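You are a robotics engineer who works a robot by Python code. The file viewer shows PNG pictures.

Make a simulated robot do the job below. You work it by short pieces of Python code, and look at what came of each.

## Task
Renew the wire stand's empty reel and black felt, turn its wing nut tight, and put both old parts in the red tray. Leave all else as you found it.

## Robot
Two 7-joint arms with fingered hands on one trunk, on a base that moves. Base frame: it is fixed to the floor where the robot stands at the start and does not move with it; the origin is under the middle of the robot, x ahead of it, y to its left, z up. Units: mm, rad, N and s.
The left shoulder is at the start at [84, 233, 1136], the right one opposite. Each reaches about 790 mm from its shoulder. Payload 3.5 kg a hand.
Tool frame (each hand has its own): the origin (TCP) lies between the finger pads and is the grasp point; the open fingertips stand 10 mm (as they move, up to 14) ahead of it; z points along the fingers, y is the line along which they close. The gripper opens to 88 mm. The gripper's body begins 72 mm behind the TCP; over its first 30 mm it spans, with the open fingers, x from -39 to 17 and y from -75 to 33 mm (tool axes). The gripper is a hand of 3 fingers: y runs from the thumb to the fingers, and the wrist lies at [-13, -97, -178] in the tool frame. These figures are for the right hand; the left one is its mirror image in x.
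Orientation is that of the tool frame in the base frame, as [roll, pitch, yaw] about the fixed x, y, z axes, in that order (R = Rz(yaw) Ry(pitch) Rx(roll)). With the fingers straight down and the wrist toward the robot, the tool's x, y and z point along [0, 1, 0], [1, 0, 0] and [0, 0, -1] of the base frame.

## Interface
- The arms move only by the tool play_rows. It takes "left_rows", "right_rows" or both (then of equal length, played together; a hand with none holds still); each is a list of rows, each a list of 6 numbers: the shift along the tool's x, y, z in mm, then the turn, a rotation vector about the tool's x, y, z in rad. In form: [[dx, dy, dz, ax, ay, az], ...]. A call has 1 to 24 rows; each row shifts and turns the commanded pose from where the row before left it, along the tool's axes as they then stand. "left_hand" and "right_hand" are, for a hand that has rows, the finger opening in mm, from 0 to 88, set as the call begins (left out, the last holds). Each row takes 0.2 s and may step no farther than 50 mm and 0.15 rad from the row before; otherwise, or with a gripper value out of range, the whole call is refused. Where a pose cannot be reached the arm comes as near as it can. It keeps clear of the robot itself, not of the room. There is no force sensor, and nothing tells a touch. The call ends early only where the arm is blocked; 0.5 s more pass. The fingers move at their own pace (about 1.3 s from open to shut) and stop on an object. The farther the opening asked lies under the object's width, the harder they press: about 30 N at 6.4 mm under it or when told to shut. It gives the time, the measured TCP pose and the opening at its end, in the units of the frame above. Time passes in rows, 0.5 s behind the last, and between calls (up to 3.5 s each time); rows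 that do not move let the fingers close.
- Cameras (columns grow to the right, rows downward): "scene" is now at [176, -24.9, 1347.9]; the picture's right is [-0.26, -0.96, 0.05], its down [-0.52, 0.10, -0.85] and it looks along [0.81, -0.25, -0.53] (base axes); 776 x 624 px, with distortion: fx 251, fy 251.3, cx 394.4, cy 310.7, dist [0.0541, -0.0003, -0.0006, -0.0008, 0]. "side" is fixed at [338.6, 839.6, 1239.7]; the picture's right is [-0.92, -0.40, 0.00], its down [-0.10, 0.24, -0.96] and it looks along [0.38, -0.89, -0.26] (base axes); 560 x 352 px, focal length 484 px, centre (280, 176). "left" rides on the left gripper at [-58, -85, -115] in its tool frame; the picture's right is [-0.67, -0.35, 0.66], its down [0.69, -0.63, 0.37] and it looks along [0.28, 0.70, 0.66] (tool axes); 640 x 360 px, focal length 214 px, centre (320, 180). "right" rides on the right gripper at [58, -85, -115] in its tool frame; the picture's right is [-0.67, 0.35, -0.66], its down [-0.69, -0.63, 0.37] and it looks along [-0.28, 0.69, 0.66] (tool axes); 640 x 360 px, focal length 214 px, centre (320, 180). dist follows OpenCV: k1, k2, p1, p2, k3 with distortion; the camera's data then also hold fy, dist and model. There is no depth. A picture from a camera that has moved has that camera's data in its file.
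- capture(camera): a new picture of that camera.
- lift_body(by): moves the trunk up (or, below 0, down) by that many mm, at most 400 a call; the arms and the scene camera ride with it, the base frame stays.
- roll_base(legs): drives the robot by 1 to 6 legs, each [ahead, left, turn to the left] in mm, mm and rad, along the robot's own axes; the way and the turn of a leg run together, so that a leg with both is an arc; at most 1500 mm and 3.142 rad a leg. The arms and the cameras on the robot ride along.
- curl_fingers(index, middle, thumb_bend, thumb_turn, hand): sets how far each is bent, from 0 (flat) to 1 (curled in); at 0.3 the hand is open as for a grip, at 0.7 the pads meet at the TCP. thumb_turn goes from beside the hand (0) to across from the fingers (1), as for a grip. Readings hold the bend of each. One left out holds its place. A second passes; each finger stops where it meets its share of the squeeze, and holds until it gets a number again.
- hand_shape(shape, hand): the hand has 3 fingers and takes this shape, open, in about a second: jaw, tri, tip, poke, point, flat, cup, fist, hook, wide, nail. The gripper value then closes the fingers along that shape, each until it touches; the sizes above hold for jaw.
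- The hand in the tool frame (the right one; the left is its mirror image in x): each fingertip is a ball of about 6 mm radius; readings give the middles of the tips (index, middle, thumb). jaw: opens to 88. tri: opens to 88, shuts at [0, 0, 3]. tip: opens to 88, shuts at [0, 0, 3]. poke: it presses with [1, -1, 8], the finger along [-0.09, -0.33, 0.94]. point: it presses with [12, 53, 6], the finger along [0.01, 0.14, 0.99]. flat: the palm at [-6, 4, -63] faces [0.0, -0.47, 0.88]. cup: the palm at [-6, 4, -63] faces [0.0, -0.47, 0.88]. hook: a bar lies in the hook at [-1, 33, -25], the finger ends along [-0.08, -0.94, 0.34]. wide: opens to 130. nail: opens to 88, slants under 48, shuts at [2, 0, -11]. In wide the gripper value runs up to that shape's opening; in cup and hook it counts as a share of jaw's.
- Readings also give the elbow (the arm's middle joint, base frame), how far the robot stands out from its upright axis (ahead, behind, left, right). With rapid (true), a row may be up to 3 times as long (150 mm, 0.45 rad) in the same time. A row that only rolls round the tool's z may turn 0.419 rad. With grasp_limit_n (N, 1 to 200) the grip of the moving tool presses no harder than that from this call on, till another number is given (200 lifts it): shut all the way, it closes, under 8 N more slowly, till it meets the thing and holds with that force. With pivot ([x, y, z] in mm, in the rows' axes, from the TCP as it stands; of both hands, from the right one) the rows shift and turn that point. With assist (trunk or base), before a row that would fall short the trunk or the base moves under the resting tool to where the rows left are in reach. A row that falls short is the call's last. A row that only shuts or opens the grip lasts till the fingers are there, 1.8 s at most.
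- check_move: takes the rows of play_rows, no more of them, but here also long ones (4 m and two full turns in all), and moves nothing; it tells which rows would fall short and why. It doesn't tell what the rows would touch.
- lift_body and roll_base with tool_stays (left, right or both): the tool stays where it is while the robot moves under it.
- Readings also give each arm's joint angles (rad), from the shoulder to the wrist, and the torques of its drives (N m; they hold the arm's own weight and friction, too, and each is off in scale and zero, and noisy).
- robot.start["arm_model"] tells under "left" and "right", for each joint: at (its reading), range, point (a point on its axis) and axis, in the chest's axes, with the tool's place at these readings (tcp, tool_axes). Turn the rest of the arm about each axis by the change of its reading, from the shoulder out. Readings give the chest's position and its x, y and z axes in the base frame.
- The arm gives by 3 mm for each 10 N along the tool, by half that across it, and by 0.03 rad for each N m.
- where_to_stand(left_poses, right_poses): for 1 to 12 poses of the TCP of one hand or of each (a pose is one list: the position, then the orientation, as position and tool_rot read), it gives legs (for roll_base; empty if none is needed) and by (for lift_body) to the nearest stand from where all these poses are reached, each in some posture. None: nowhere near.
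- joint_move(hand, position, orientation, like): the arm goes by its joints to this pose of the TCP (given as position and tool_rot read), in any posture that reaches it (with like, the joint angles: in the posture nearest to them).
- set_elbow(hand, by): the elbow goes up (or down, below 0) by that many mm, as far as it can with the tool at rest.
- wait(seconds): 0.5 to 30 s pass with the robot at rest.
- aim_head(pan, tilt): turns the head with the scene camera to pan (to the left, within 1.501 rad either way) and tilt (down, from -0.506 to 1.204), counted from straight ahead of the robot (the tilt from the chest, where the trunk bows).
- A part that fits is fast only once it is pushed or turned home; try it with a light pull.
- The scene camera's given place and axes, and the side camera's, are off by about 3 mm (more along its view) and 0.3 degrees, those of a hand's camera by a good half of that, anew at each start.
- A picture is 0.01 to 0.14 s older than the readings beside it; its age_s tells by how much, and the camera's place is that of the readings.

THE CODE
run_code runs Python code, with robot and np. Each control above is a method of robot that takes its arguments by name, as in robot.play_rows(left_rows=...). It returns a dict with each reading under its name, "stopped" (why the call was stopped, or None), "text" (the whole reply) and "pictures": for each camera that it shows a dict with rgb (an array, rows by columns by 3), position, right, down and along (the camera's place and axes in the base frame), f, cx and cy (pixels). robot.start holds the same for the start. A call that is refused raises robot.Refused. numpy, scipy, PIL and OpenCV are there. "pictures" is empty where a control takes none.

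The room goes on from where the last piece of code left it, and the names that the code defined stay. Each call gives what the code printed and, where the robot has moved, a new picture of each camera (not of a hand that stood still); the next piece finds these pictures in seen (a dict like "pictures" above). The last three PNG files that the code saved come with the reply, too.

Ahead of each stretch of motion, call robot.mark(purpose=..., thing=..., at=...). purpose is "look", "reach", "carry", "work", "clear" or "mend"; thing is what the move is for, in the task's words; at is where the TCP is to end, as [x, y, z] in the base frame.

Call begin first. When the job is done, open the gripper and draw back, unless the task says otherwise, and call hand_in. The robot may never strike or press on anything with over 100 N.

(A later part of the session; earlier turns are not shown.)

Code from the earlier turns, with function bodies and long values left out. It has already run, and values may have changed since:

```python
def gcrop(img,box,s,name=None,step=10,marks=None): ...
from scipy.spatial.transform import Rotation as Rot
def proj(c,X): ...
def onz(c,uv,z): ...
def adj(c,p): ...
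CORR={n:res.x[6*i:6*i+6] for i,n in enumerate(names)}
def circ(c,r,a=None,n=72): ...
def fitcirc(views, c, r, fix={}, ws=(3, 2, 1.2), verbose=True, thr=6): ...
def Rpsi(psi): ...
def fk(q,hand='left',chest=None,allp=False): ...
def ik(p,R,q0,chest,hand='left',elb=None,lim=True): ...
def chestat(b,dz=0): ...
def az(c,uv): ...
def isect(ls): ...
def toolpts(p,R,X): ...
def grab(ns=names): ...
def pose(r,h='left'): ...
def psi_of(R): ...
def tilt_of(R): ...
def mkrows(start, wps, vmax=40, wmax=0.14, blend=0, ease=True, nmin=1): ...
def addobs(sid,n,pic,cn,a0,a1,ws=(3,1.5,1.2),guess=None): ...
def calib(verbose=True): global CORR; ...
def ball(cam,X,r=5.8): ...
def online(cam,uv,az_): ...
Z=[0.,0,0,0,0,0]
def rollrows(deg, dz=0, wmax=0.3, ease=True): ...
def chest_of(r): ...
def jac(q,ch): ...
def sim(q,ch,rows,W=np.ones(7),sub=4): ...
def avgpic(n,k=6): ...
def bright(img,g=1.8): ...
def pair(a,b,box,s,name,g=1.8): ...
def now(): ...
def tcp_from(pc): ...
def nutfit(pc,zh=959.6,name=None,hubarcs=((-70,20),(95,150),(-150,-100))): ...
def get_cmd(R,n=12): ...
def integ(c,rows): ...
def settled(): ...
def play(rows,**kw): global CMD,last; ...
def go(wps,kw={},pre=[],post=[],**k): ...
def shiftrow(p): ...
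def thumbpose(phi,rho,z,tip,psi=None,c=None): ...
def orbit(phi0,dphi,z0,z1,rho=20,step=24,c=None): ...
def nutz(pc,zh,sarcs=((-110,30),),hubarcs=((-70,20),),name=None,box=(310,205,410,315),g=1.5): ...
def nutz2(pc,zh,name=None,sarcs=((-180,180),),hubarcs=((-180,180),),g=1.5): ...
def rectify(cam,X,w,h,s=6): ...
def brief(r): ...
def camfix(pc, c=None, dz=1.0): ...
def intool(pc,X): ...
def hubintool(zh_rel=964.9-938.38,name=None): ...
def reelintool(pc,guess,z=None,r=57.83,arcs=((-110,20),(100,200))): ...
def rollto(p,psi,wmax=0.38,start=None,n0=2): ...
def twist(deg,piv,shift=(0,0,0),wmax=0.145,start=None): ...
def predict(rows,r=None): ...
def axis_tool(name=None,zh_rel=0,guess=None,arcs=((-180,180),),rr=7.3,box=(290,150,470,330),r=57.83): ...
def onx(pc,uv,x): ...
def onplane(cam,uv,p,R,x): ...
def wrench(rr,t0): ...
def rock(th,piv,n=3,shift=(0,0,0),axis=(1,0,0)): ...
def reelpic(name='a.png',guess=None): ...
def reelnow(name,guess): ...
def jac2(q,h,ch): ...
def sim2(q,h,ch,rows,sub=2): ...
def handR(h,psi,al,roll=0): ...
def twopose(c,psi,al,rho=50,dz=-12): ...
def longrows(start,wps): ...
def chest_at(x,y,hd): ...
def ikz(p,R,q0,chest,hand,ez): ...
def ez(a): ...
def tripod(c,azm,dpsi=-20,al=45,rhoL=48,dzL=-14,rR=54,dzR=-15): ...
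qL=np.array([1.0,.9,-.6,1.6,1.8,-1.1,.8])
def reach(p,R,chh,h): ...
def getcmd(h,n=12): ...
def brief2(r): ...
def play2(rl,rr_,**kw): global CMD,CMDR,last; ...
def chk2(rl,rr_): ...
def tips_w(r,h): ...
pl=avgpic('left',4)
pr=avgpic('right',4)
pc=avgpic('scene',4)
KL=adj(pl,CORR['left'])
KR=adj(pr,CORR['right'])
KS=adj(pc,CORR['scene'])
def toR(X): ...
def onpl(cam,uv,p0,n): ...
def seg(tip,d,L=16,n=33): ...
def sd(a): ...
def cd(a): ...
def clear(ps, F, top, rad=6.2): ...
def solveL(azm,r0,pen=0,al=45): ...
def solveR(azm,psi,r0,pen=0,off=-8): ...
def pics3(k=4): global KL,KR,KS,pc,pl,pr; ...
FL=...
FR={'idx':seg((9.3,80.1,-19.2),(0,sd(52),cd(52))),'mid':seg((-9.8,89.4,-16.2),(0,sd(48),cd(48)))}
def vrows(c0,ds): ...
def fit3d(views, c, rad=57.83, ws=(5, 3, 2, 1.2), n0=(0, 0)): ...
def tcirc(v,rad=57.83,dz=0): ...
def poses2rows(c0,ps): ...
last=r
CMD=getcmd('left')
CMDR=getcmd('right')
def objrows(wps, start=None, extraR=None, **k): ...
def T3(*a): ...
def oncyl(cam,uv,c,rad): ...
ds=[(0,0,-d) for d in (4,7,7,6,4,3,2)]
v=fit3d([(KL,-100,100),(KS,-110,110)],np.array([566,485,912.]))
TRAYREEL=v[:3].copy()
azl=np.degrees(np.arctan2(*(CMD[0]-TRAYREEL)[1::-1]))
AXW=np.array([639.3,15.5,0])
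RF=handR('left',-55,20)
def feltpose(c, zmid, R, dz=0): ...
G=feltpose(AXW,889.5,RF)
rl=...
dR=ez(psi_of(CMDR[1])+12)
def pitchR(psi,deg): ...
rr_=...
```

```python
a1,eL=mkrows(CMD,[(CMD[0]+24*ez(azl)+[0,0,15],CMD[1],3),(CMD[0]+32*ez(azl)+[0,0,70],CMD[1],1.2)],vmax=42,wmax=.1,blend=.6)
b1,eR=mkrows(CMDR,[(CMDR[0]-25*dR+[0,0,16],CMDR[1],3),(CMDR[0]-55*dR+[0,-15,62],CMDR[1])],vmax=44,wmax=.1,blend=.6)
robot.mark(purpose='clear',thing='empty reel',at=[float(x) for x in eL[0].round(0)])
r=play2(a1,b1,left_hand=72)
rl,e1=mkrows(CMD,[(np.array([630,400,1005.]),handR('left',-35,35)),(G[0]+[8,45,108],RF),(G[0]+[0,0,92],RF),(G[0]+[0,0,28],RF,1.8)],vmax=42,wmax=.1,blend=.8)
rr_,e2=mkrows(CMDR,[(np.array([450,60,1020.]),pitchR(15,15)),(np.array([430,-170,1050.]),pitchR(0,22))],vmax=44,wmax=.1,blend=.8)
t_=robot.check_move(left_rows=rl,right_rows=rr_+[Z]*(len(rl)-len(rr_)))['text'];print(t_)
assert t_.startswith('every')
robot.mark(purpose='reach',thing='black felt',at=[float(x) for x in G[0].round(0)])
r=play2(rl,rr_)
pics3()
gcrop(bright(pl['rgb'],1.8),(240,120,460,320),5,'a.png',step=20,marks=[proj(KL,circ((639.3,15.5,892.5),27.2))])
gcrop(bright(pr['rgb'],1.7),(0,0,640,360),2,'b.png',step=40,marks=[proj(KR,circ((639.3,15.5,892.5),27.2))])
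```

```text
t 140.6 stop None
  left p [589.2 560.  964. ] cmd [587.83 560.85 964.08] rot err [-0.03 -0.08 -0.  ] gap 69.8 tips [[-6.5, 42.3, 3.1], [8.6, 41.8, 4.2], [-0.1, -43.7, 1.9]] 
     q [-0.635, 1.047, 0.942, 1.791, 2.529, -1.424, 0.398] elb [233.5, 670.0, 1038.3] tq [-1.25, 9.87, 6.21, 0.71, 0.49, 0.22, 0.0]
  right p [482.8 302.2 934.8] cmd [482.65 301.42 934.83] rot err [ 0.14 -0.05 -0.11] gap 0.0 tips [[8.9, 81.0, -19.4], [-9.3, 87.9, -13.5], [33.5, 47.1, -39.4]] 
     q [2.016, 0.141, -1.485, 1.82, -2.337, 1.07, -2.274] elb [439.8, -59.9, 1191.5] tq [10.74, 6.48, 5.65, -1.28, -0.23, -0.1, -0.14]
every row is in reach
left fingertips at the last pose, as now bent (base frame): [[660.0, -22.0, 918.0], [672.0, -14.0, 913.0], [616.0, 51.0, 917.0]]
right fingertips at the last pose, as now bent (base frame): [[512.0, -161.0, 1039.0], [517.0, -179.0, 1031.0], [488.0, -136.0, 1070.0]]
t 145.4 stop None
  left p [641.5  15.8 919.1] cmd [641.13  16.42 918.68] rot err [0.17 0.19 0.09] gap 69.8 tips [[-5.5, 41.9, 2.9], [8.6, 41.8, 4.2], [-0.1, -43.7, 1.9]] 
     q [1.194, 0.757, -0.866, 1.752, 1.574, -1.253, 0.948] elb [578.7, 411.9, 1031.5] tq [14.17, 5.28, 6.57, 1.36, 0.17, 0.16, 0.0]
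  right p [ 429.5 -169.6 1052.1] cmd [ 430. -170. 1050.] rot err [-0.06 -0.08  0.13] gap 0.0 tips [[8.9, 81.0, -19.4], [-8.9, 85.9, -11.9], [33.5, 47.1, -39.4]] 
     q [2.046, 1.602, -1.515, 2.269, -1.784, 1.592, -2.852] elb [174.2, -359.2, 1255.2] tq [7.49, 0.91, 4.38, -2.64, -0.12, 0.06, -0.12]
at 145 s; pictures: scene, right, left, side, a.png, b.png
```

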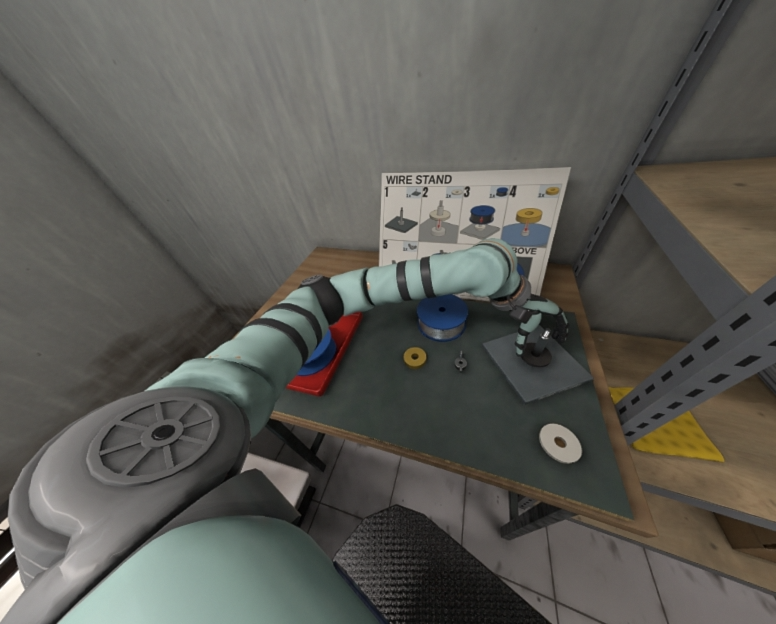

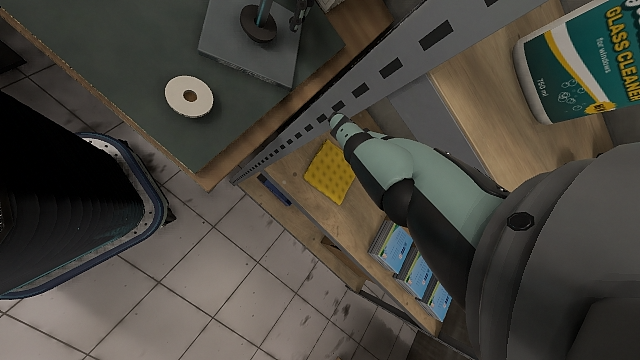

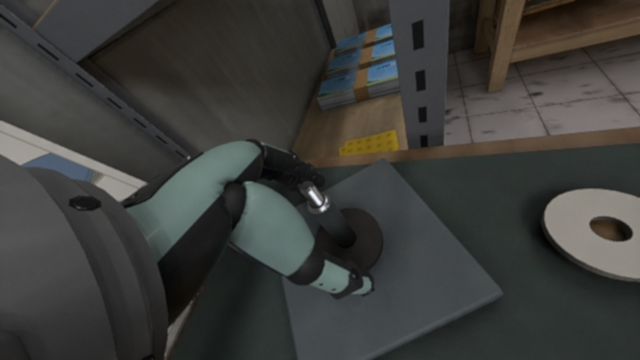

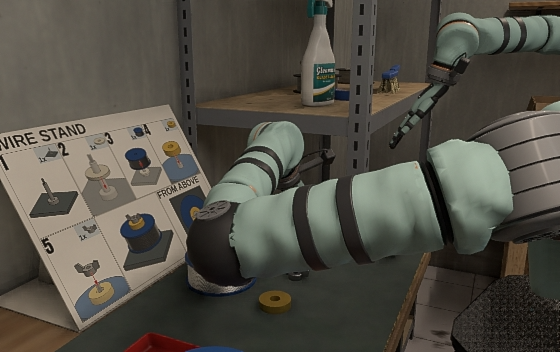

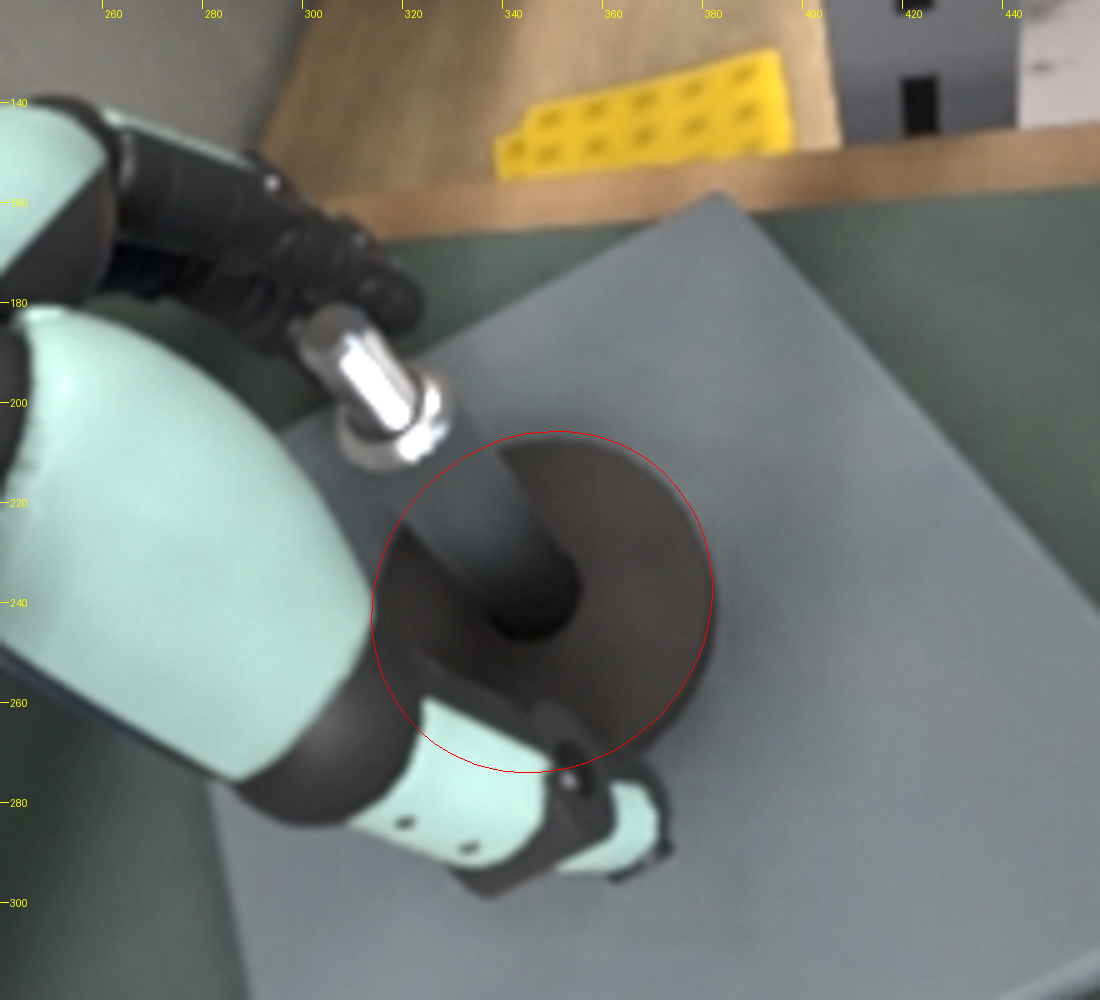

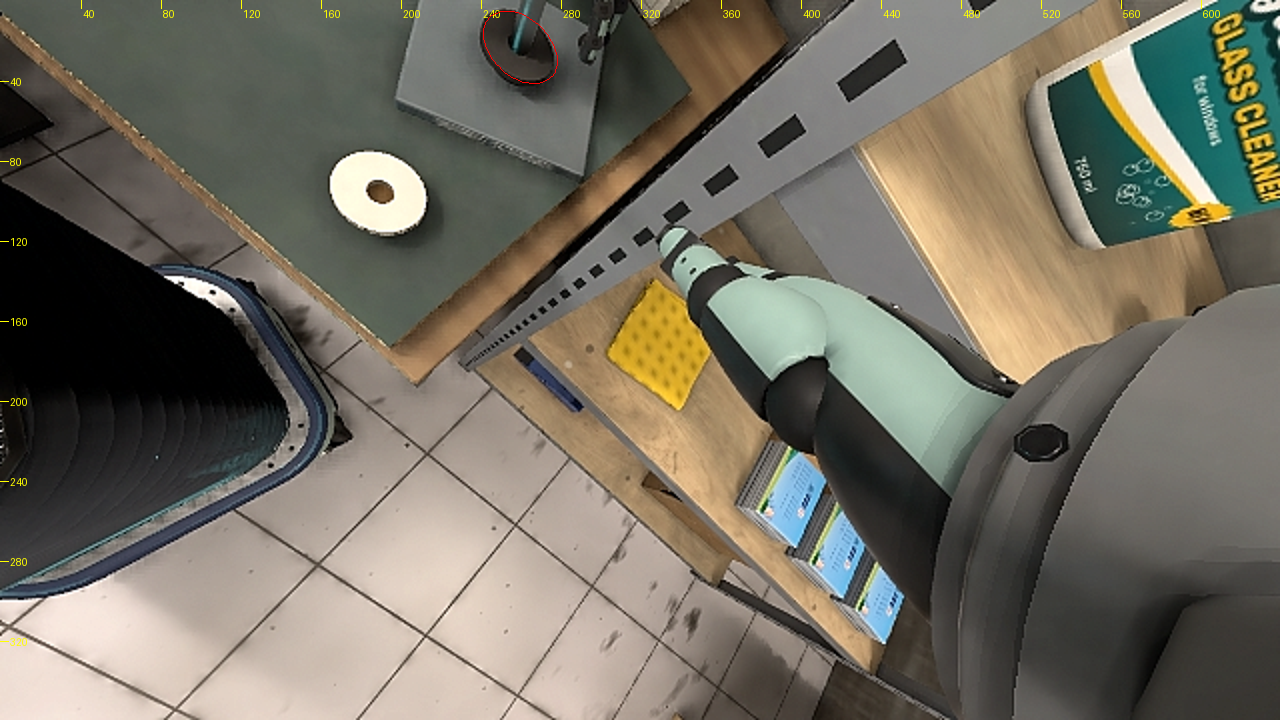

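```python
PL_=tcp_from(pl);print(PL_[0]-CMD[0])
for arcs in ([(-100,-25)],[(-100,-25),(45,75)],[(-120,-25),(45,75)]):
    o=fitcirc([(KL,a,b) for a,b in arcs],np.array([639.3,15.5,892.]),27.2,fix={3:27.2},ws=(3,2,1.2))
o2=fitcirc([(KL,-100,-25),(KL,45,75)],np.array([639.3,15.5,892.]),27.2,fix={2:892.5},ws=(3,2,1.2))
print('stud top',onz(KL,(305.5,187),964),'shoulder',onz(KL,(318.3,202.5),946.5))
print('corners',onz(KL,(383,157.5),873),onz(KL,(501,292),873))
gcrop(bright(pl['rgb'],2.2),(290,170,400,290),9,'a.png',step=10,marks=[proj(KL,circ(o,27.2)),proj(KL,circ(o-[0,0,6],27.2)),proj(KL,circ(o,7.5)),proj(KL,circ((639,15.5,946.5),7)),proj(KL,circ((639,15.5,964),3))])
```

```text
[ 1.31 -0.84  0.  ]
[640.36  14.99 889.08  27.2 ] n 19 med 0.07
[639.31  16.89 892.52  27.2 ] n 25 med 0.09
[639.28  16.95 892.62  27.2 ] n 30 med 0.1
[639.34  16.97 892.5   27.29] n 25 med 0.1
stud top [639.31  16.37 964.  ] shoulder [639.48  15.85 946.5 ]
corners [618.55 -78.93 873.  ] [545.3   36.98 873.  ]
Traceback (most recent call last):
  File "code104", line 8, in <module>
    gcrop(bright(pl['rgb'],2.2),(290,170,400,290),9,'a.png',step=10,marks=[proj(KL,circ(o,27.2)),proj(KL,circ(o-[0,0,6],27.2)),proj(KL,circ(o,7.5)),proj(KL,circ((639,15.5,946.5),7)),proj(KL,circ((639,15.5,964),3))])
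                                                                                                              ~^~~~~~~~
ValueError: operands could not be broadcast together with shapes (4,) (3,)
at 145 s; pictures: none, as the robot has not moved
```

```python
def feltpose(c,zmid,R): return (np.array([c[0],c[1],zmid])-R@np.array([-0.7,-0.3,2.7]),R)
G=feltpose((638.0,17.3),889.5,RF);print(G[0],G[0]+np.array([[-5,33,3.6],[9,33,3.3],[0,-33.5,2.7]])@RF.T)
robot.mark(purpose='reach',thing='black felt',at=[float(x) for x in G[0].round(0)])
r=go([G],vmax=9)
pl=avgpic('left',3);KL=adj(pl,CORR['left'])
o=fitcirc([(KL,-100,-25),(KL,45,75)],np.array([639.3,16.5,892.5]),27.2,fix={3:27.2},ws=(3,2,1.2))[:3];u=intool(pl,o-[0,0,3]);print('felt mid in tool',u)
gcrop(bright(pl['rgb'],2.2),(240,120,420,300),6,'a.png',step=10,marks=[proj(KL,circ(o,27.2))])
if np.linalg.norm(u-[-0.7,-0.3,2.7])<2.2:
    r=play([Z],left_hand=0,grasp_limit_n=8)
    pl=avgpic('left',3);KL=adj(pl,CORR['left'])
    gcrop(bright(pl['rgb'],2.2),(240,120,420,300),6,'b.png',step=10,marks=[proj(KL,circ(o,27.2))])
```

```text
[639.47  17.96 891.8 ] [[653.54 -12.47 890.12]
 [664.4   -4.87 885.62]
 [619.5   44.87 889.26]]
4 rows
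t 146.6 stop None p [640.7  17.9 892.5] psi -55.1 gap 69.8 tips [[-5.5, 41.9, 2.9], [8.6, 41.8, 4.2], [-0.1, -43.7, 1.9]] elb [568.1, 415.0, 1017.5] tq [14.47, 5.32, 6.29, 1.34, 0.09, 0.17, 0.02]
   settled [638.85  17.95 892.79] psi -54.9 [-16.04 -11.16] | cmd [639.47  17.96 891.8 ] -55.0
[639.07  14.97 889.15  27.2 ] n 19 med 0.04
felt mid in tool [0.83 2.57 6.75]
at 147 s; pictures: scene, left, side, a.png
```

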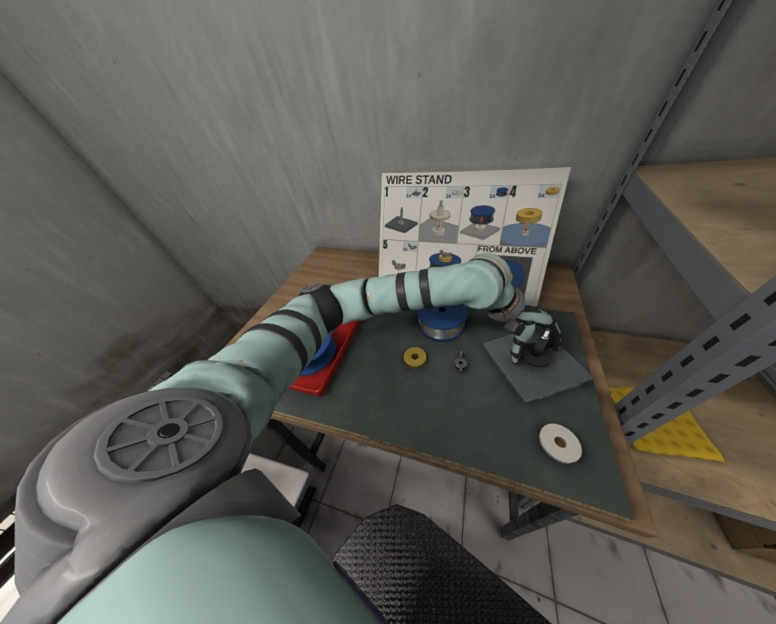

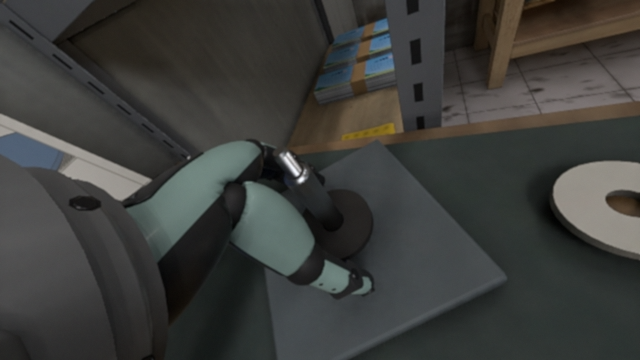

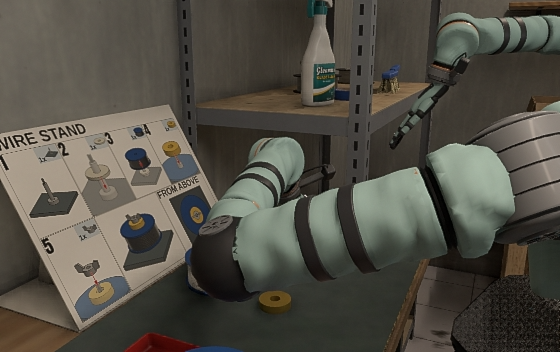

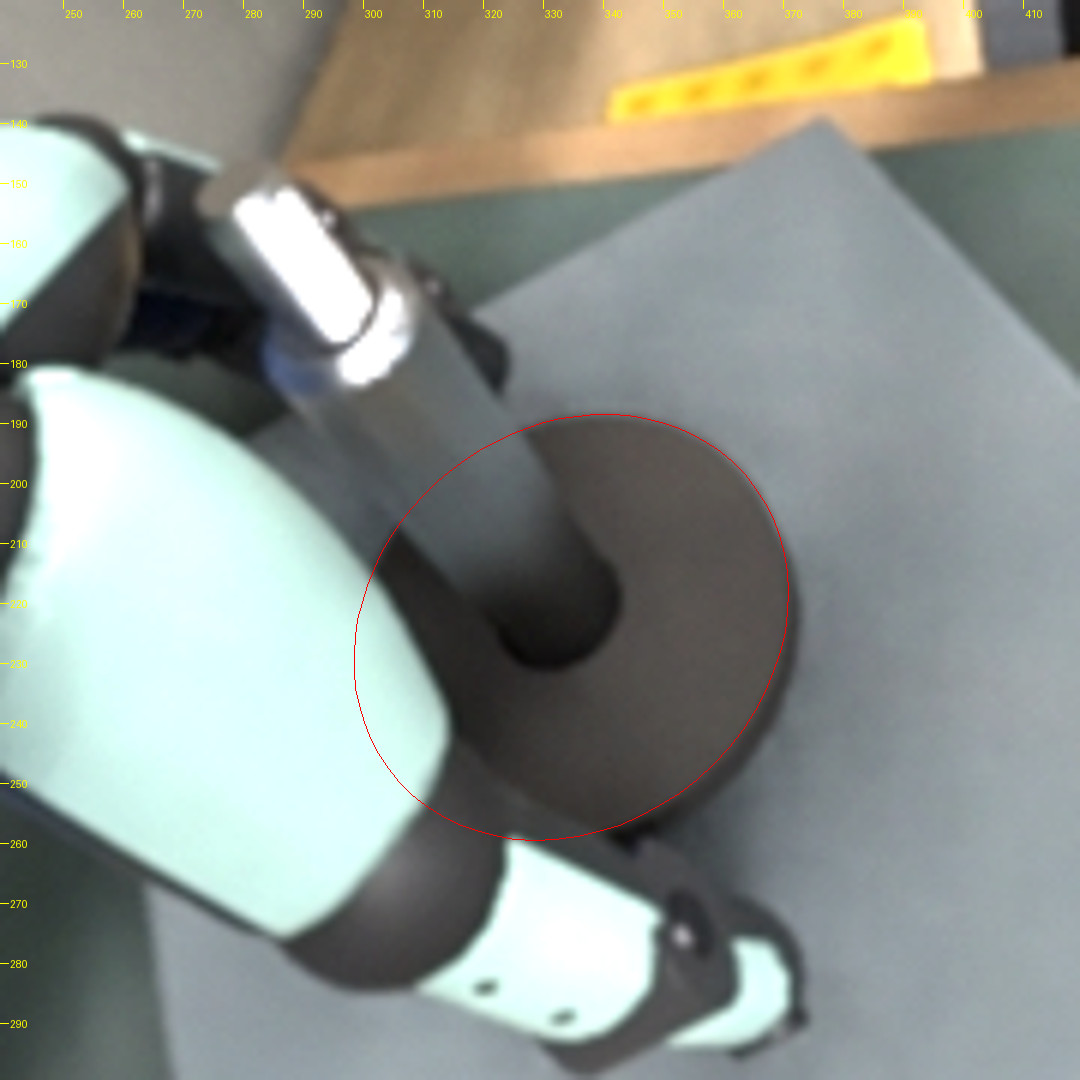

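```python
PL_=tcp_from(pl)
for arcs in ([(-120,-15)],[(-170,-15)],[(-170,-15),(50,85)]):
    o=fitcirc([(KL,a,b) for a,b in arcs],np.array([639.,16.8,892.5]),27.0,fix={2:892.5},ws=(3,2,1.2),thr=3);print('  mid in tool',intool(pl,o[:3]-[0,0,3]))
print('stud top',onz(KL,(279.5,152),964),'shoulder',onz(KL,(295.5,174.5),946.5), 'hole',onz(KL,(332,221),892.5))
gcrop(bright(pl['rgb'],2.2),(260,135,390,275),8,'a.png',step=10,marks=[proj(KL,circ(o,o[3])),proj(KL,circ(o[:3]-[0,0,6],o[3])),proj(KL,circ(o,7.5)),proj(KL,circ((o[0],o[1],946.5),7)),proj(KL,circ((o[0],o[1],964),3))])
```

```text
[637.74  16.92 892.5   26.91] n 25 med 0.07
  mid in tool [-0.28  0.21  3.6 ]
[637.65  16.77 892.5   26.77] n 33 med 0.08
  mid in tool [-0.44  0.28  3.65]
[637.66  16.77 892.5   26.78] n 33 med 0.08
  mid in tool [-0.43  0.28  3.65]
stud top [636.62  16.88 964.  ] shoulder [637.91  16.52 946.5 ] hole [637.88  16.88 892.5 ]
at 147 s; pictures: a.png
```

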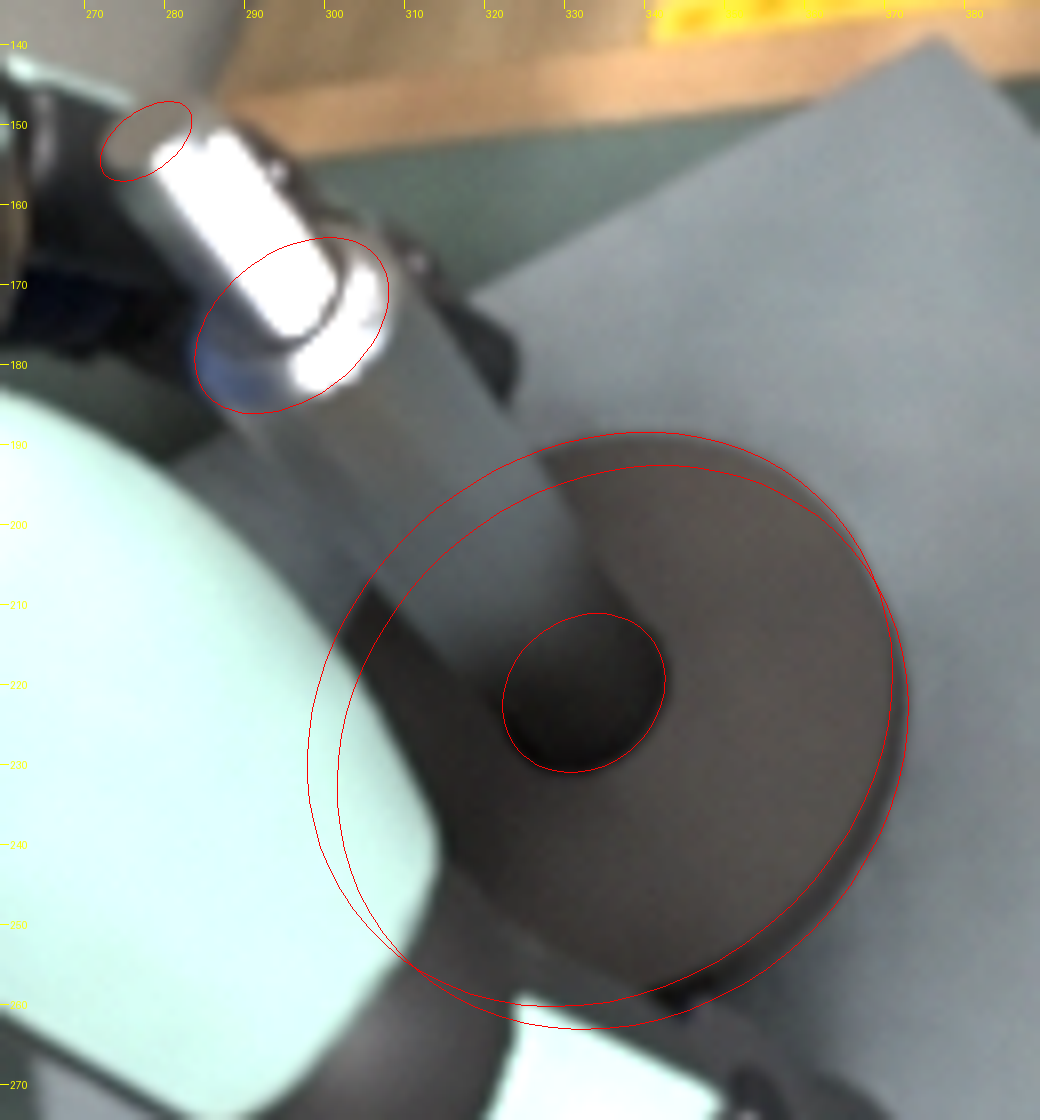

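```python
r=play([shiftrow(CMD[0]+[0,0,-1.6])]+[Z]*5,left_hand=0,grasp_limit_n=8)
pl=avgpic('left',3);KL=adj(pl,CORR['left'])
o=fitcirc([(KL,-170,-15)],np.array([638.,16.8,892.5]),26.8,fix={2:892.5},ws=(3,2,1.2),thr=3);print('  mid in tool',intool(pl,o[:3]-[0,0,3]))
gcrop(bright(pl['rgb'],2.2),(240,120,420,300),6,'b.png',step=10,marks=[proj(KL,circ(o,o[3]))])
```

```text
t 148.3 stop None p [640.2  17.4 890.3] psi -54.9 gap 47.1 tips [[-5.3, 29.9, 2.9], [8.9, 27.3, 3.0], [0.4, -30.1, 3.1]] elb [572.4, 417.1, 1015.3] tq [14.42, 4.48, 6.1, 1.77, 0.32, 0.29, -0.02]
   settled [639.55  16.29 889.87] psi -54.9 [-16.23 -11.14] | cmd [639.47  17.96 890.2 ] -55.0
[638.35  17.27 892.5   28.56] n 36 med 0.18
  mid in tool [-0.27 -1.49  0.5 ]
at 148 s; pictures: scene, left, side, b.png
```

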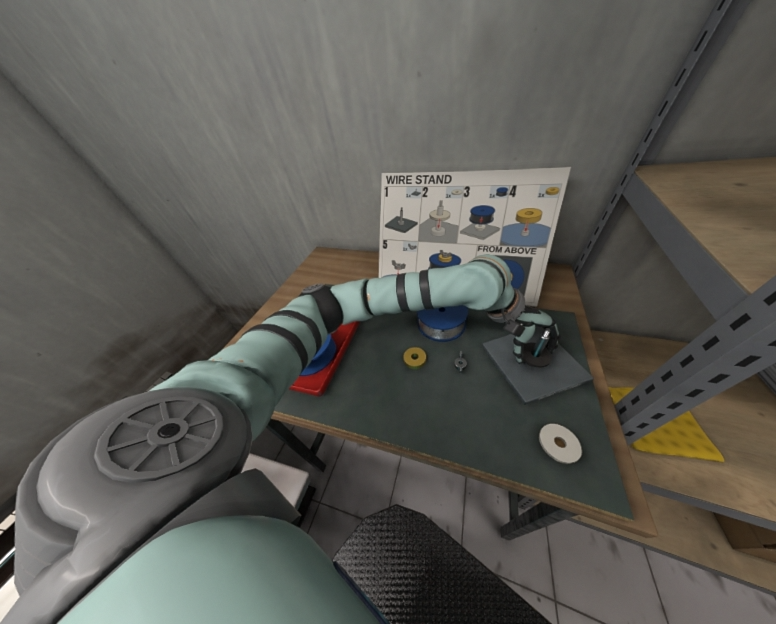

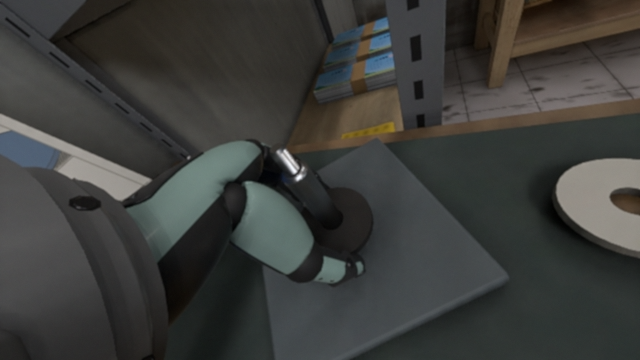

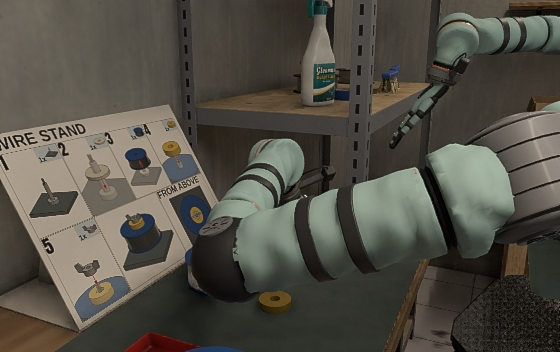

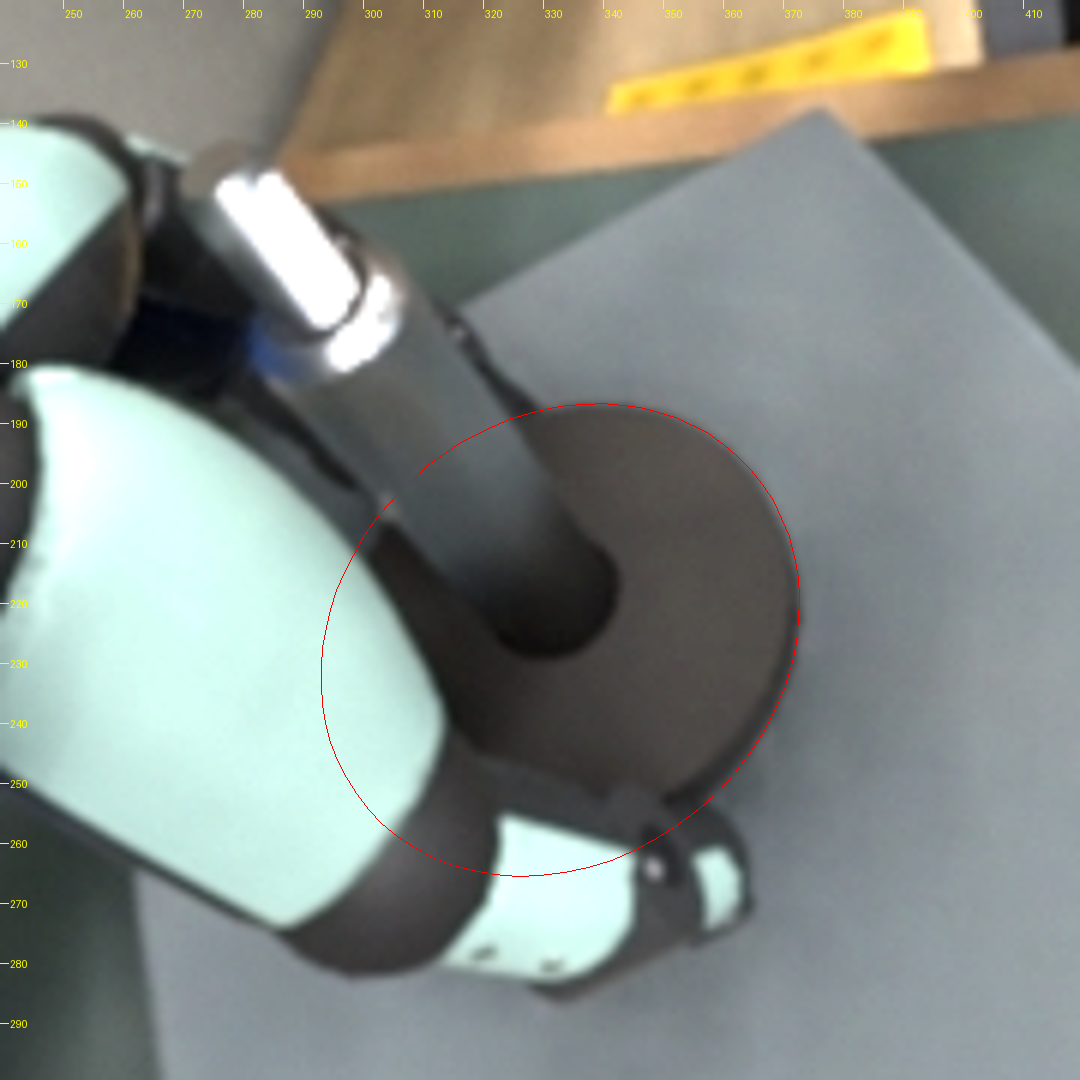

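```python
robot.mark(purpose='carry',thing='black felt',at=[float(x) for x in (CMD[0]+[0,0,95]).round(0)])
GF=CMD
r=play(vrows(CMD,[(0,0,d) for d in (2,4,7,9,10,11,12,12,12,10,6)]))
pics3()
gcrop(bright(pl['rgb'],2.0),(240,120,460,360),5,'a.png',step=20)
gcrop(bright(pc['rgb'],1.6),(470,260,610,420),6,'b.png',step=20)
```

```text
t 151.1 stop None p [640.6  18.3 985.5] psi -55.0 gap 43.7 tips [[-4.9, 28.7, 3.1], [8.8, 24.0, 3.0], [0.4, -31.3, 2.4]] elb [587.3, 412.0, 1072.4] tq [15.08, 5.57, 6.48, 0.54, 0.07, 0.25, 0.03]
   settled [640.57  17.38 985.74] psi -54.9 [-16.11 -11.11] | cmd [639.47  17.96 985.2 ] -55.0
at 151 s; pictures: scene, left, side, a.png, b.png
```

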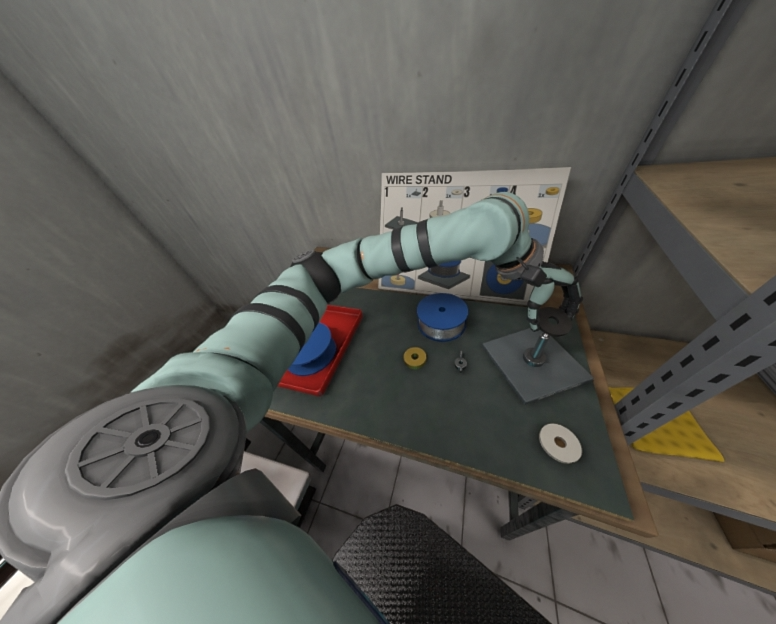

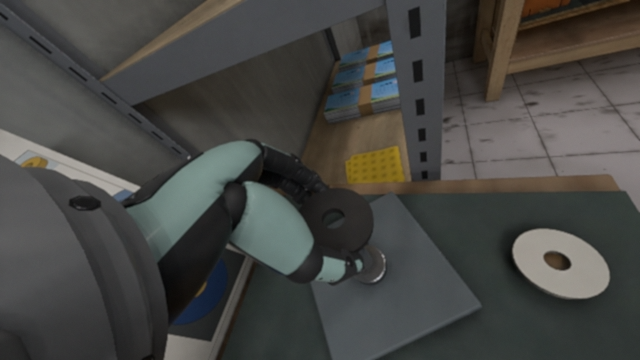

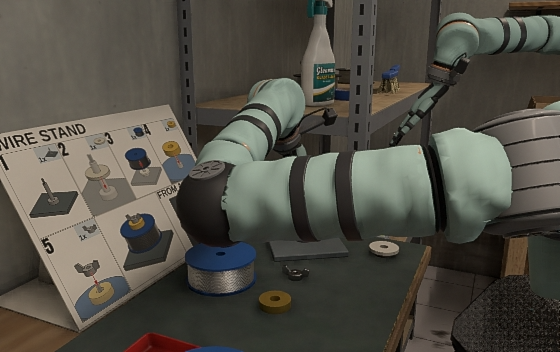

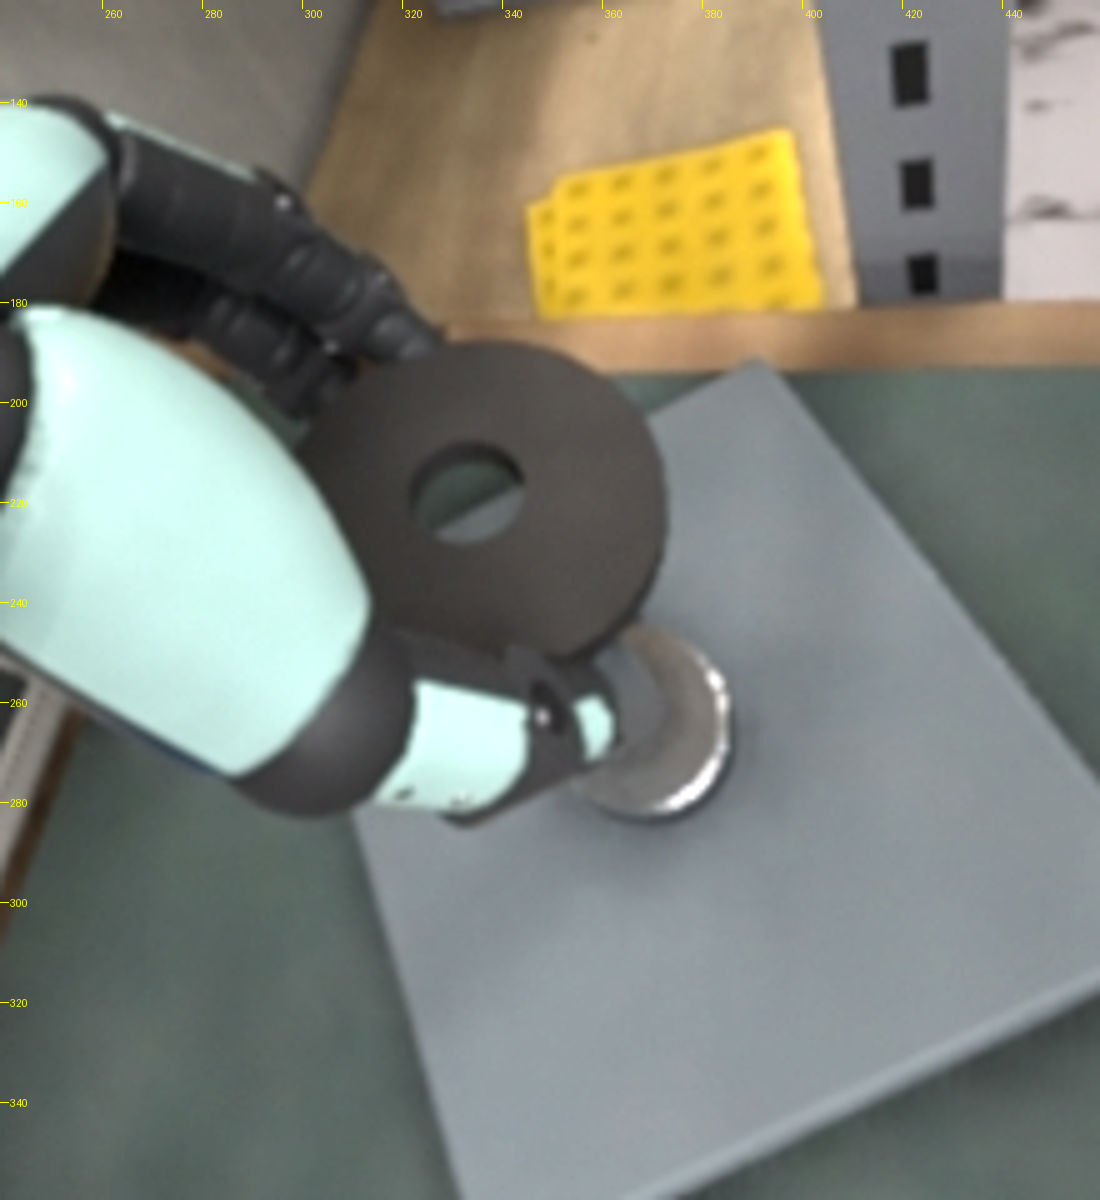

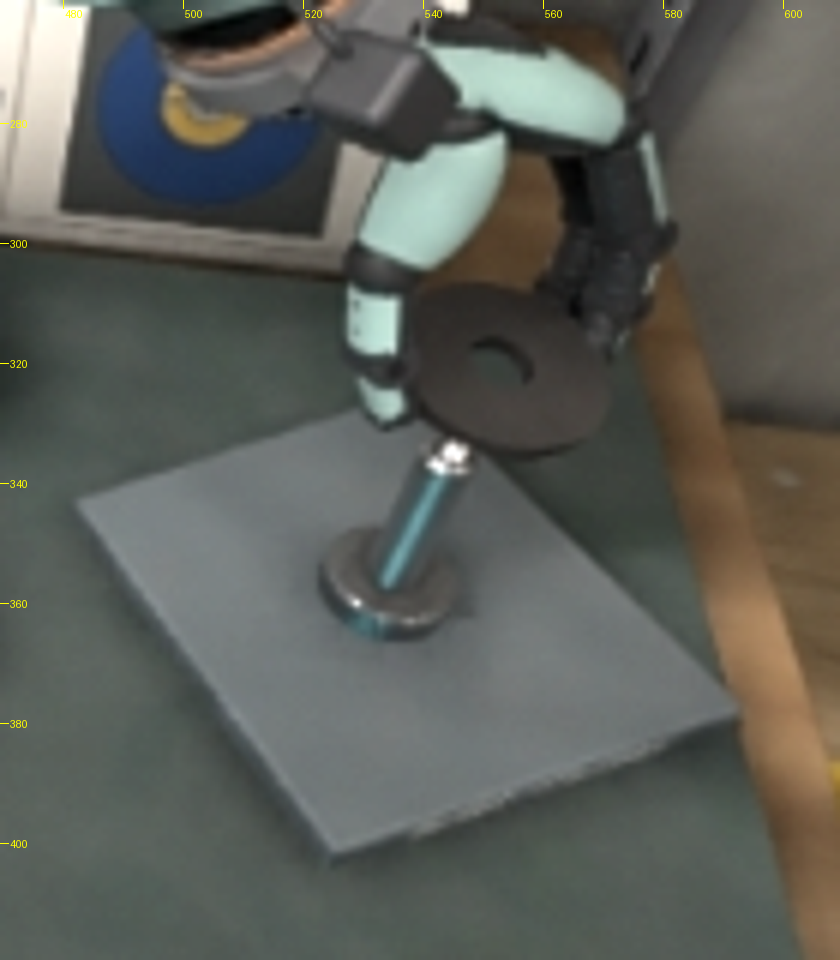

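```python
PL_=tcp_from(pl)
vf=fit3d([(KL,-100,-10),(KL,10,60),(KS,-180,180)],PL_[0]+PL_[1]@np.array([-1.5,0,-.5]),rad=26.8,ws=(3,2,1.2));print(intool(pl,vf[:3]))
T_=(np.array([666,486,882.]),RF)
rl,e1=mkrows(CMD,[(np.array([655,200,985.]),RF),(np.array([666,455,950.]),RF),(T_[0]+[0,0,35],RF),(T_[0],RF,2.5)],vmax=36,blend=1.0)
t_=robot.check_move(left_rows=rl)['text'];print(len(rl),t_);predict(rl)
assert t_.startswith('every')
robot.mark(purpose='carry',thing='black felt',at=[float(x) for x in T_[0].round(0)])
r=play(rl)
pics3()
gcrop(bright(pl['rgb'],1.8),(200,100,560,360),3.4,'a.png',step=20)
gcrop(bright(pc['rgb'],1.6),(240,250,420,410),6,'b.png',step=20)
```

```text
c [638.08  15.6  988.38] tilt deg about x,y [  4.98 -10.64] n 86 med 0.12
[-3.79  0.02 -1.44]
17 every row is in reach
left fingertips at the last pose, as now bent (base frame): [[678.0, 459.0, 881.0], [686.0, 471.0, 876.0], [648.0, 511.0, 880.0]]
elbow z [1075. 1076. 1079. 1083. 1089. 1097. 1106. 1118. 1132. 1147. 1159. 1158. 1145. 1132. 1120. 1111. 1106.] end [ 391.  658. 1106.] 
 q end [-0.08  1.55  0.05  1.55  2.64 -1.31 -0.43] min margin [0.99 0.84 1.74 0.52 0.16 1.52 1.99]
t 155.6 stop None p [667.5 485.8 881.2] psi -55.0 gap 42.7 tips [[-4.9, 28.7, 3.1], [8.8, 24.0, 3.0], [0.1, -29.9, 2.2]] elb [388.3, 657.7, 1081.0] tq [5.36, 14.19, 6.48, -0.1, 0.47, 0.15, 0.02]
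   settled [665.44 485.27 882.48] psi -54.9 [-16.22 -11.26] | cmd [666. 486. 882.] -55.0
at 156 s; pictures: scene, left, side, a.png, b.png
```

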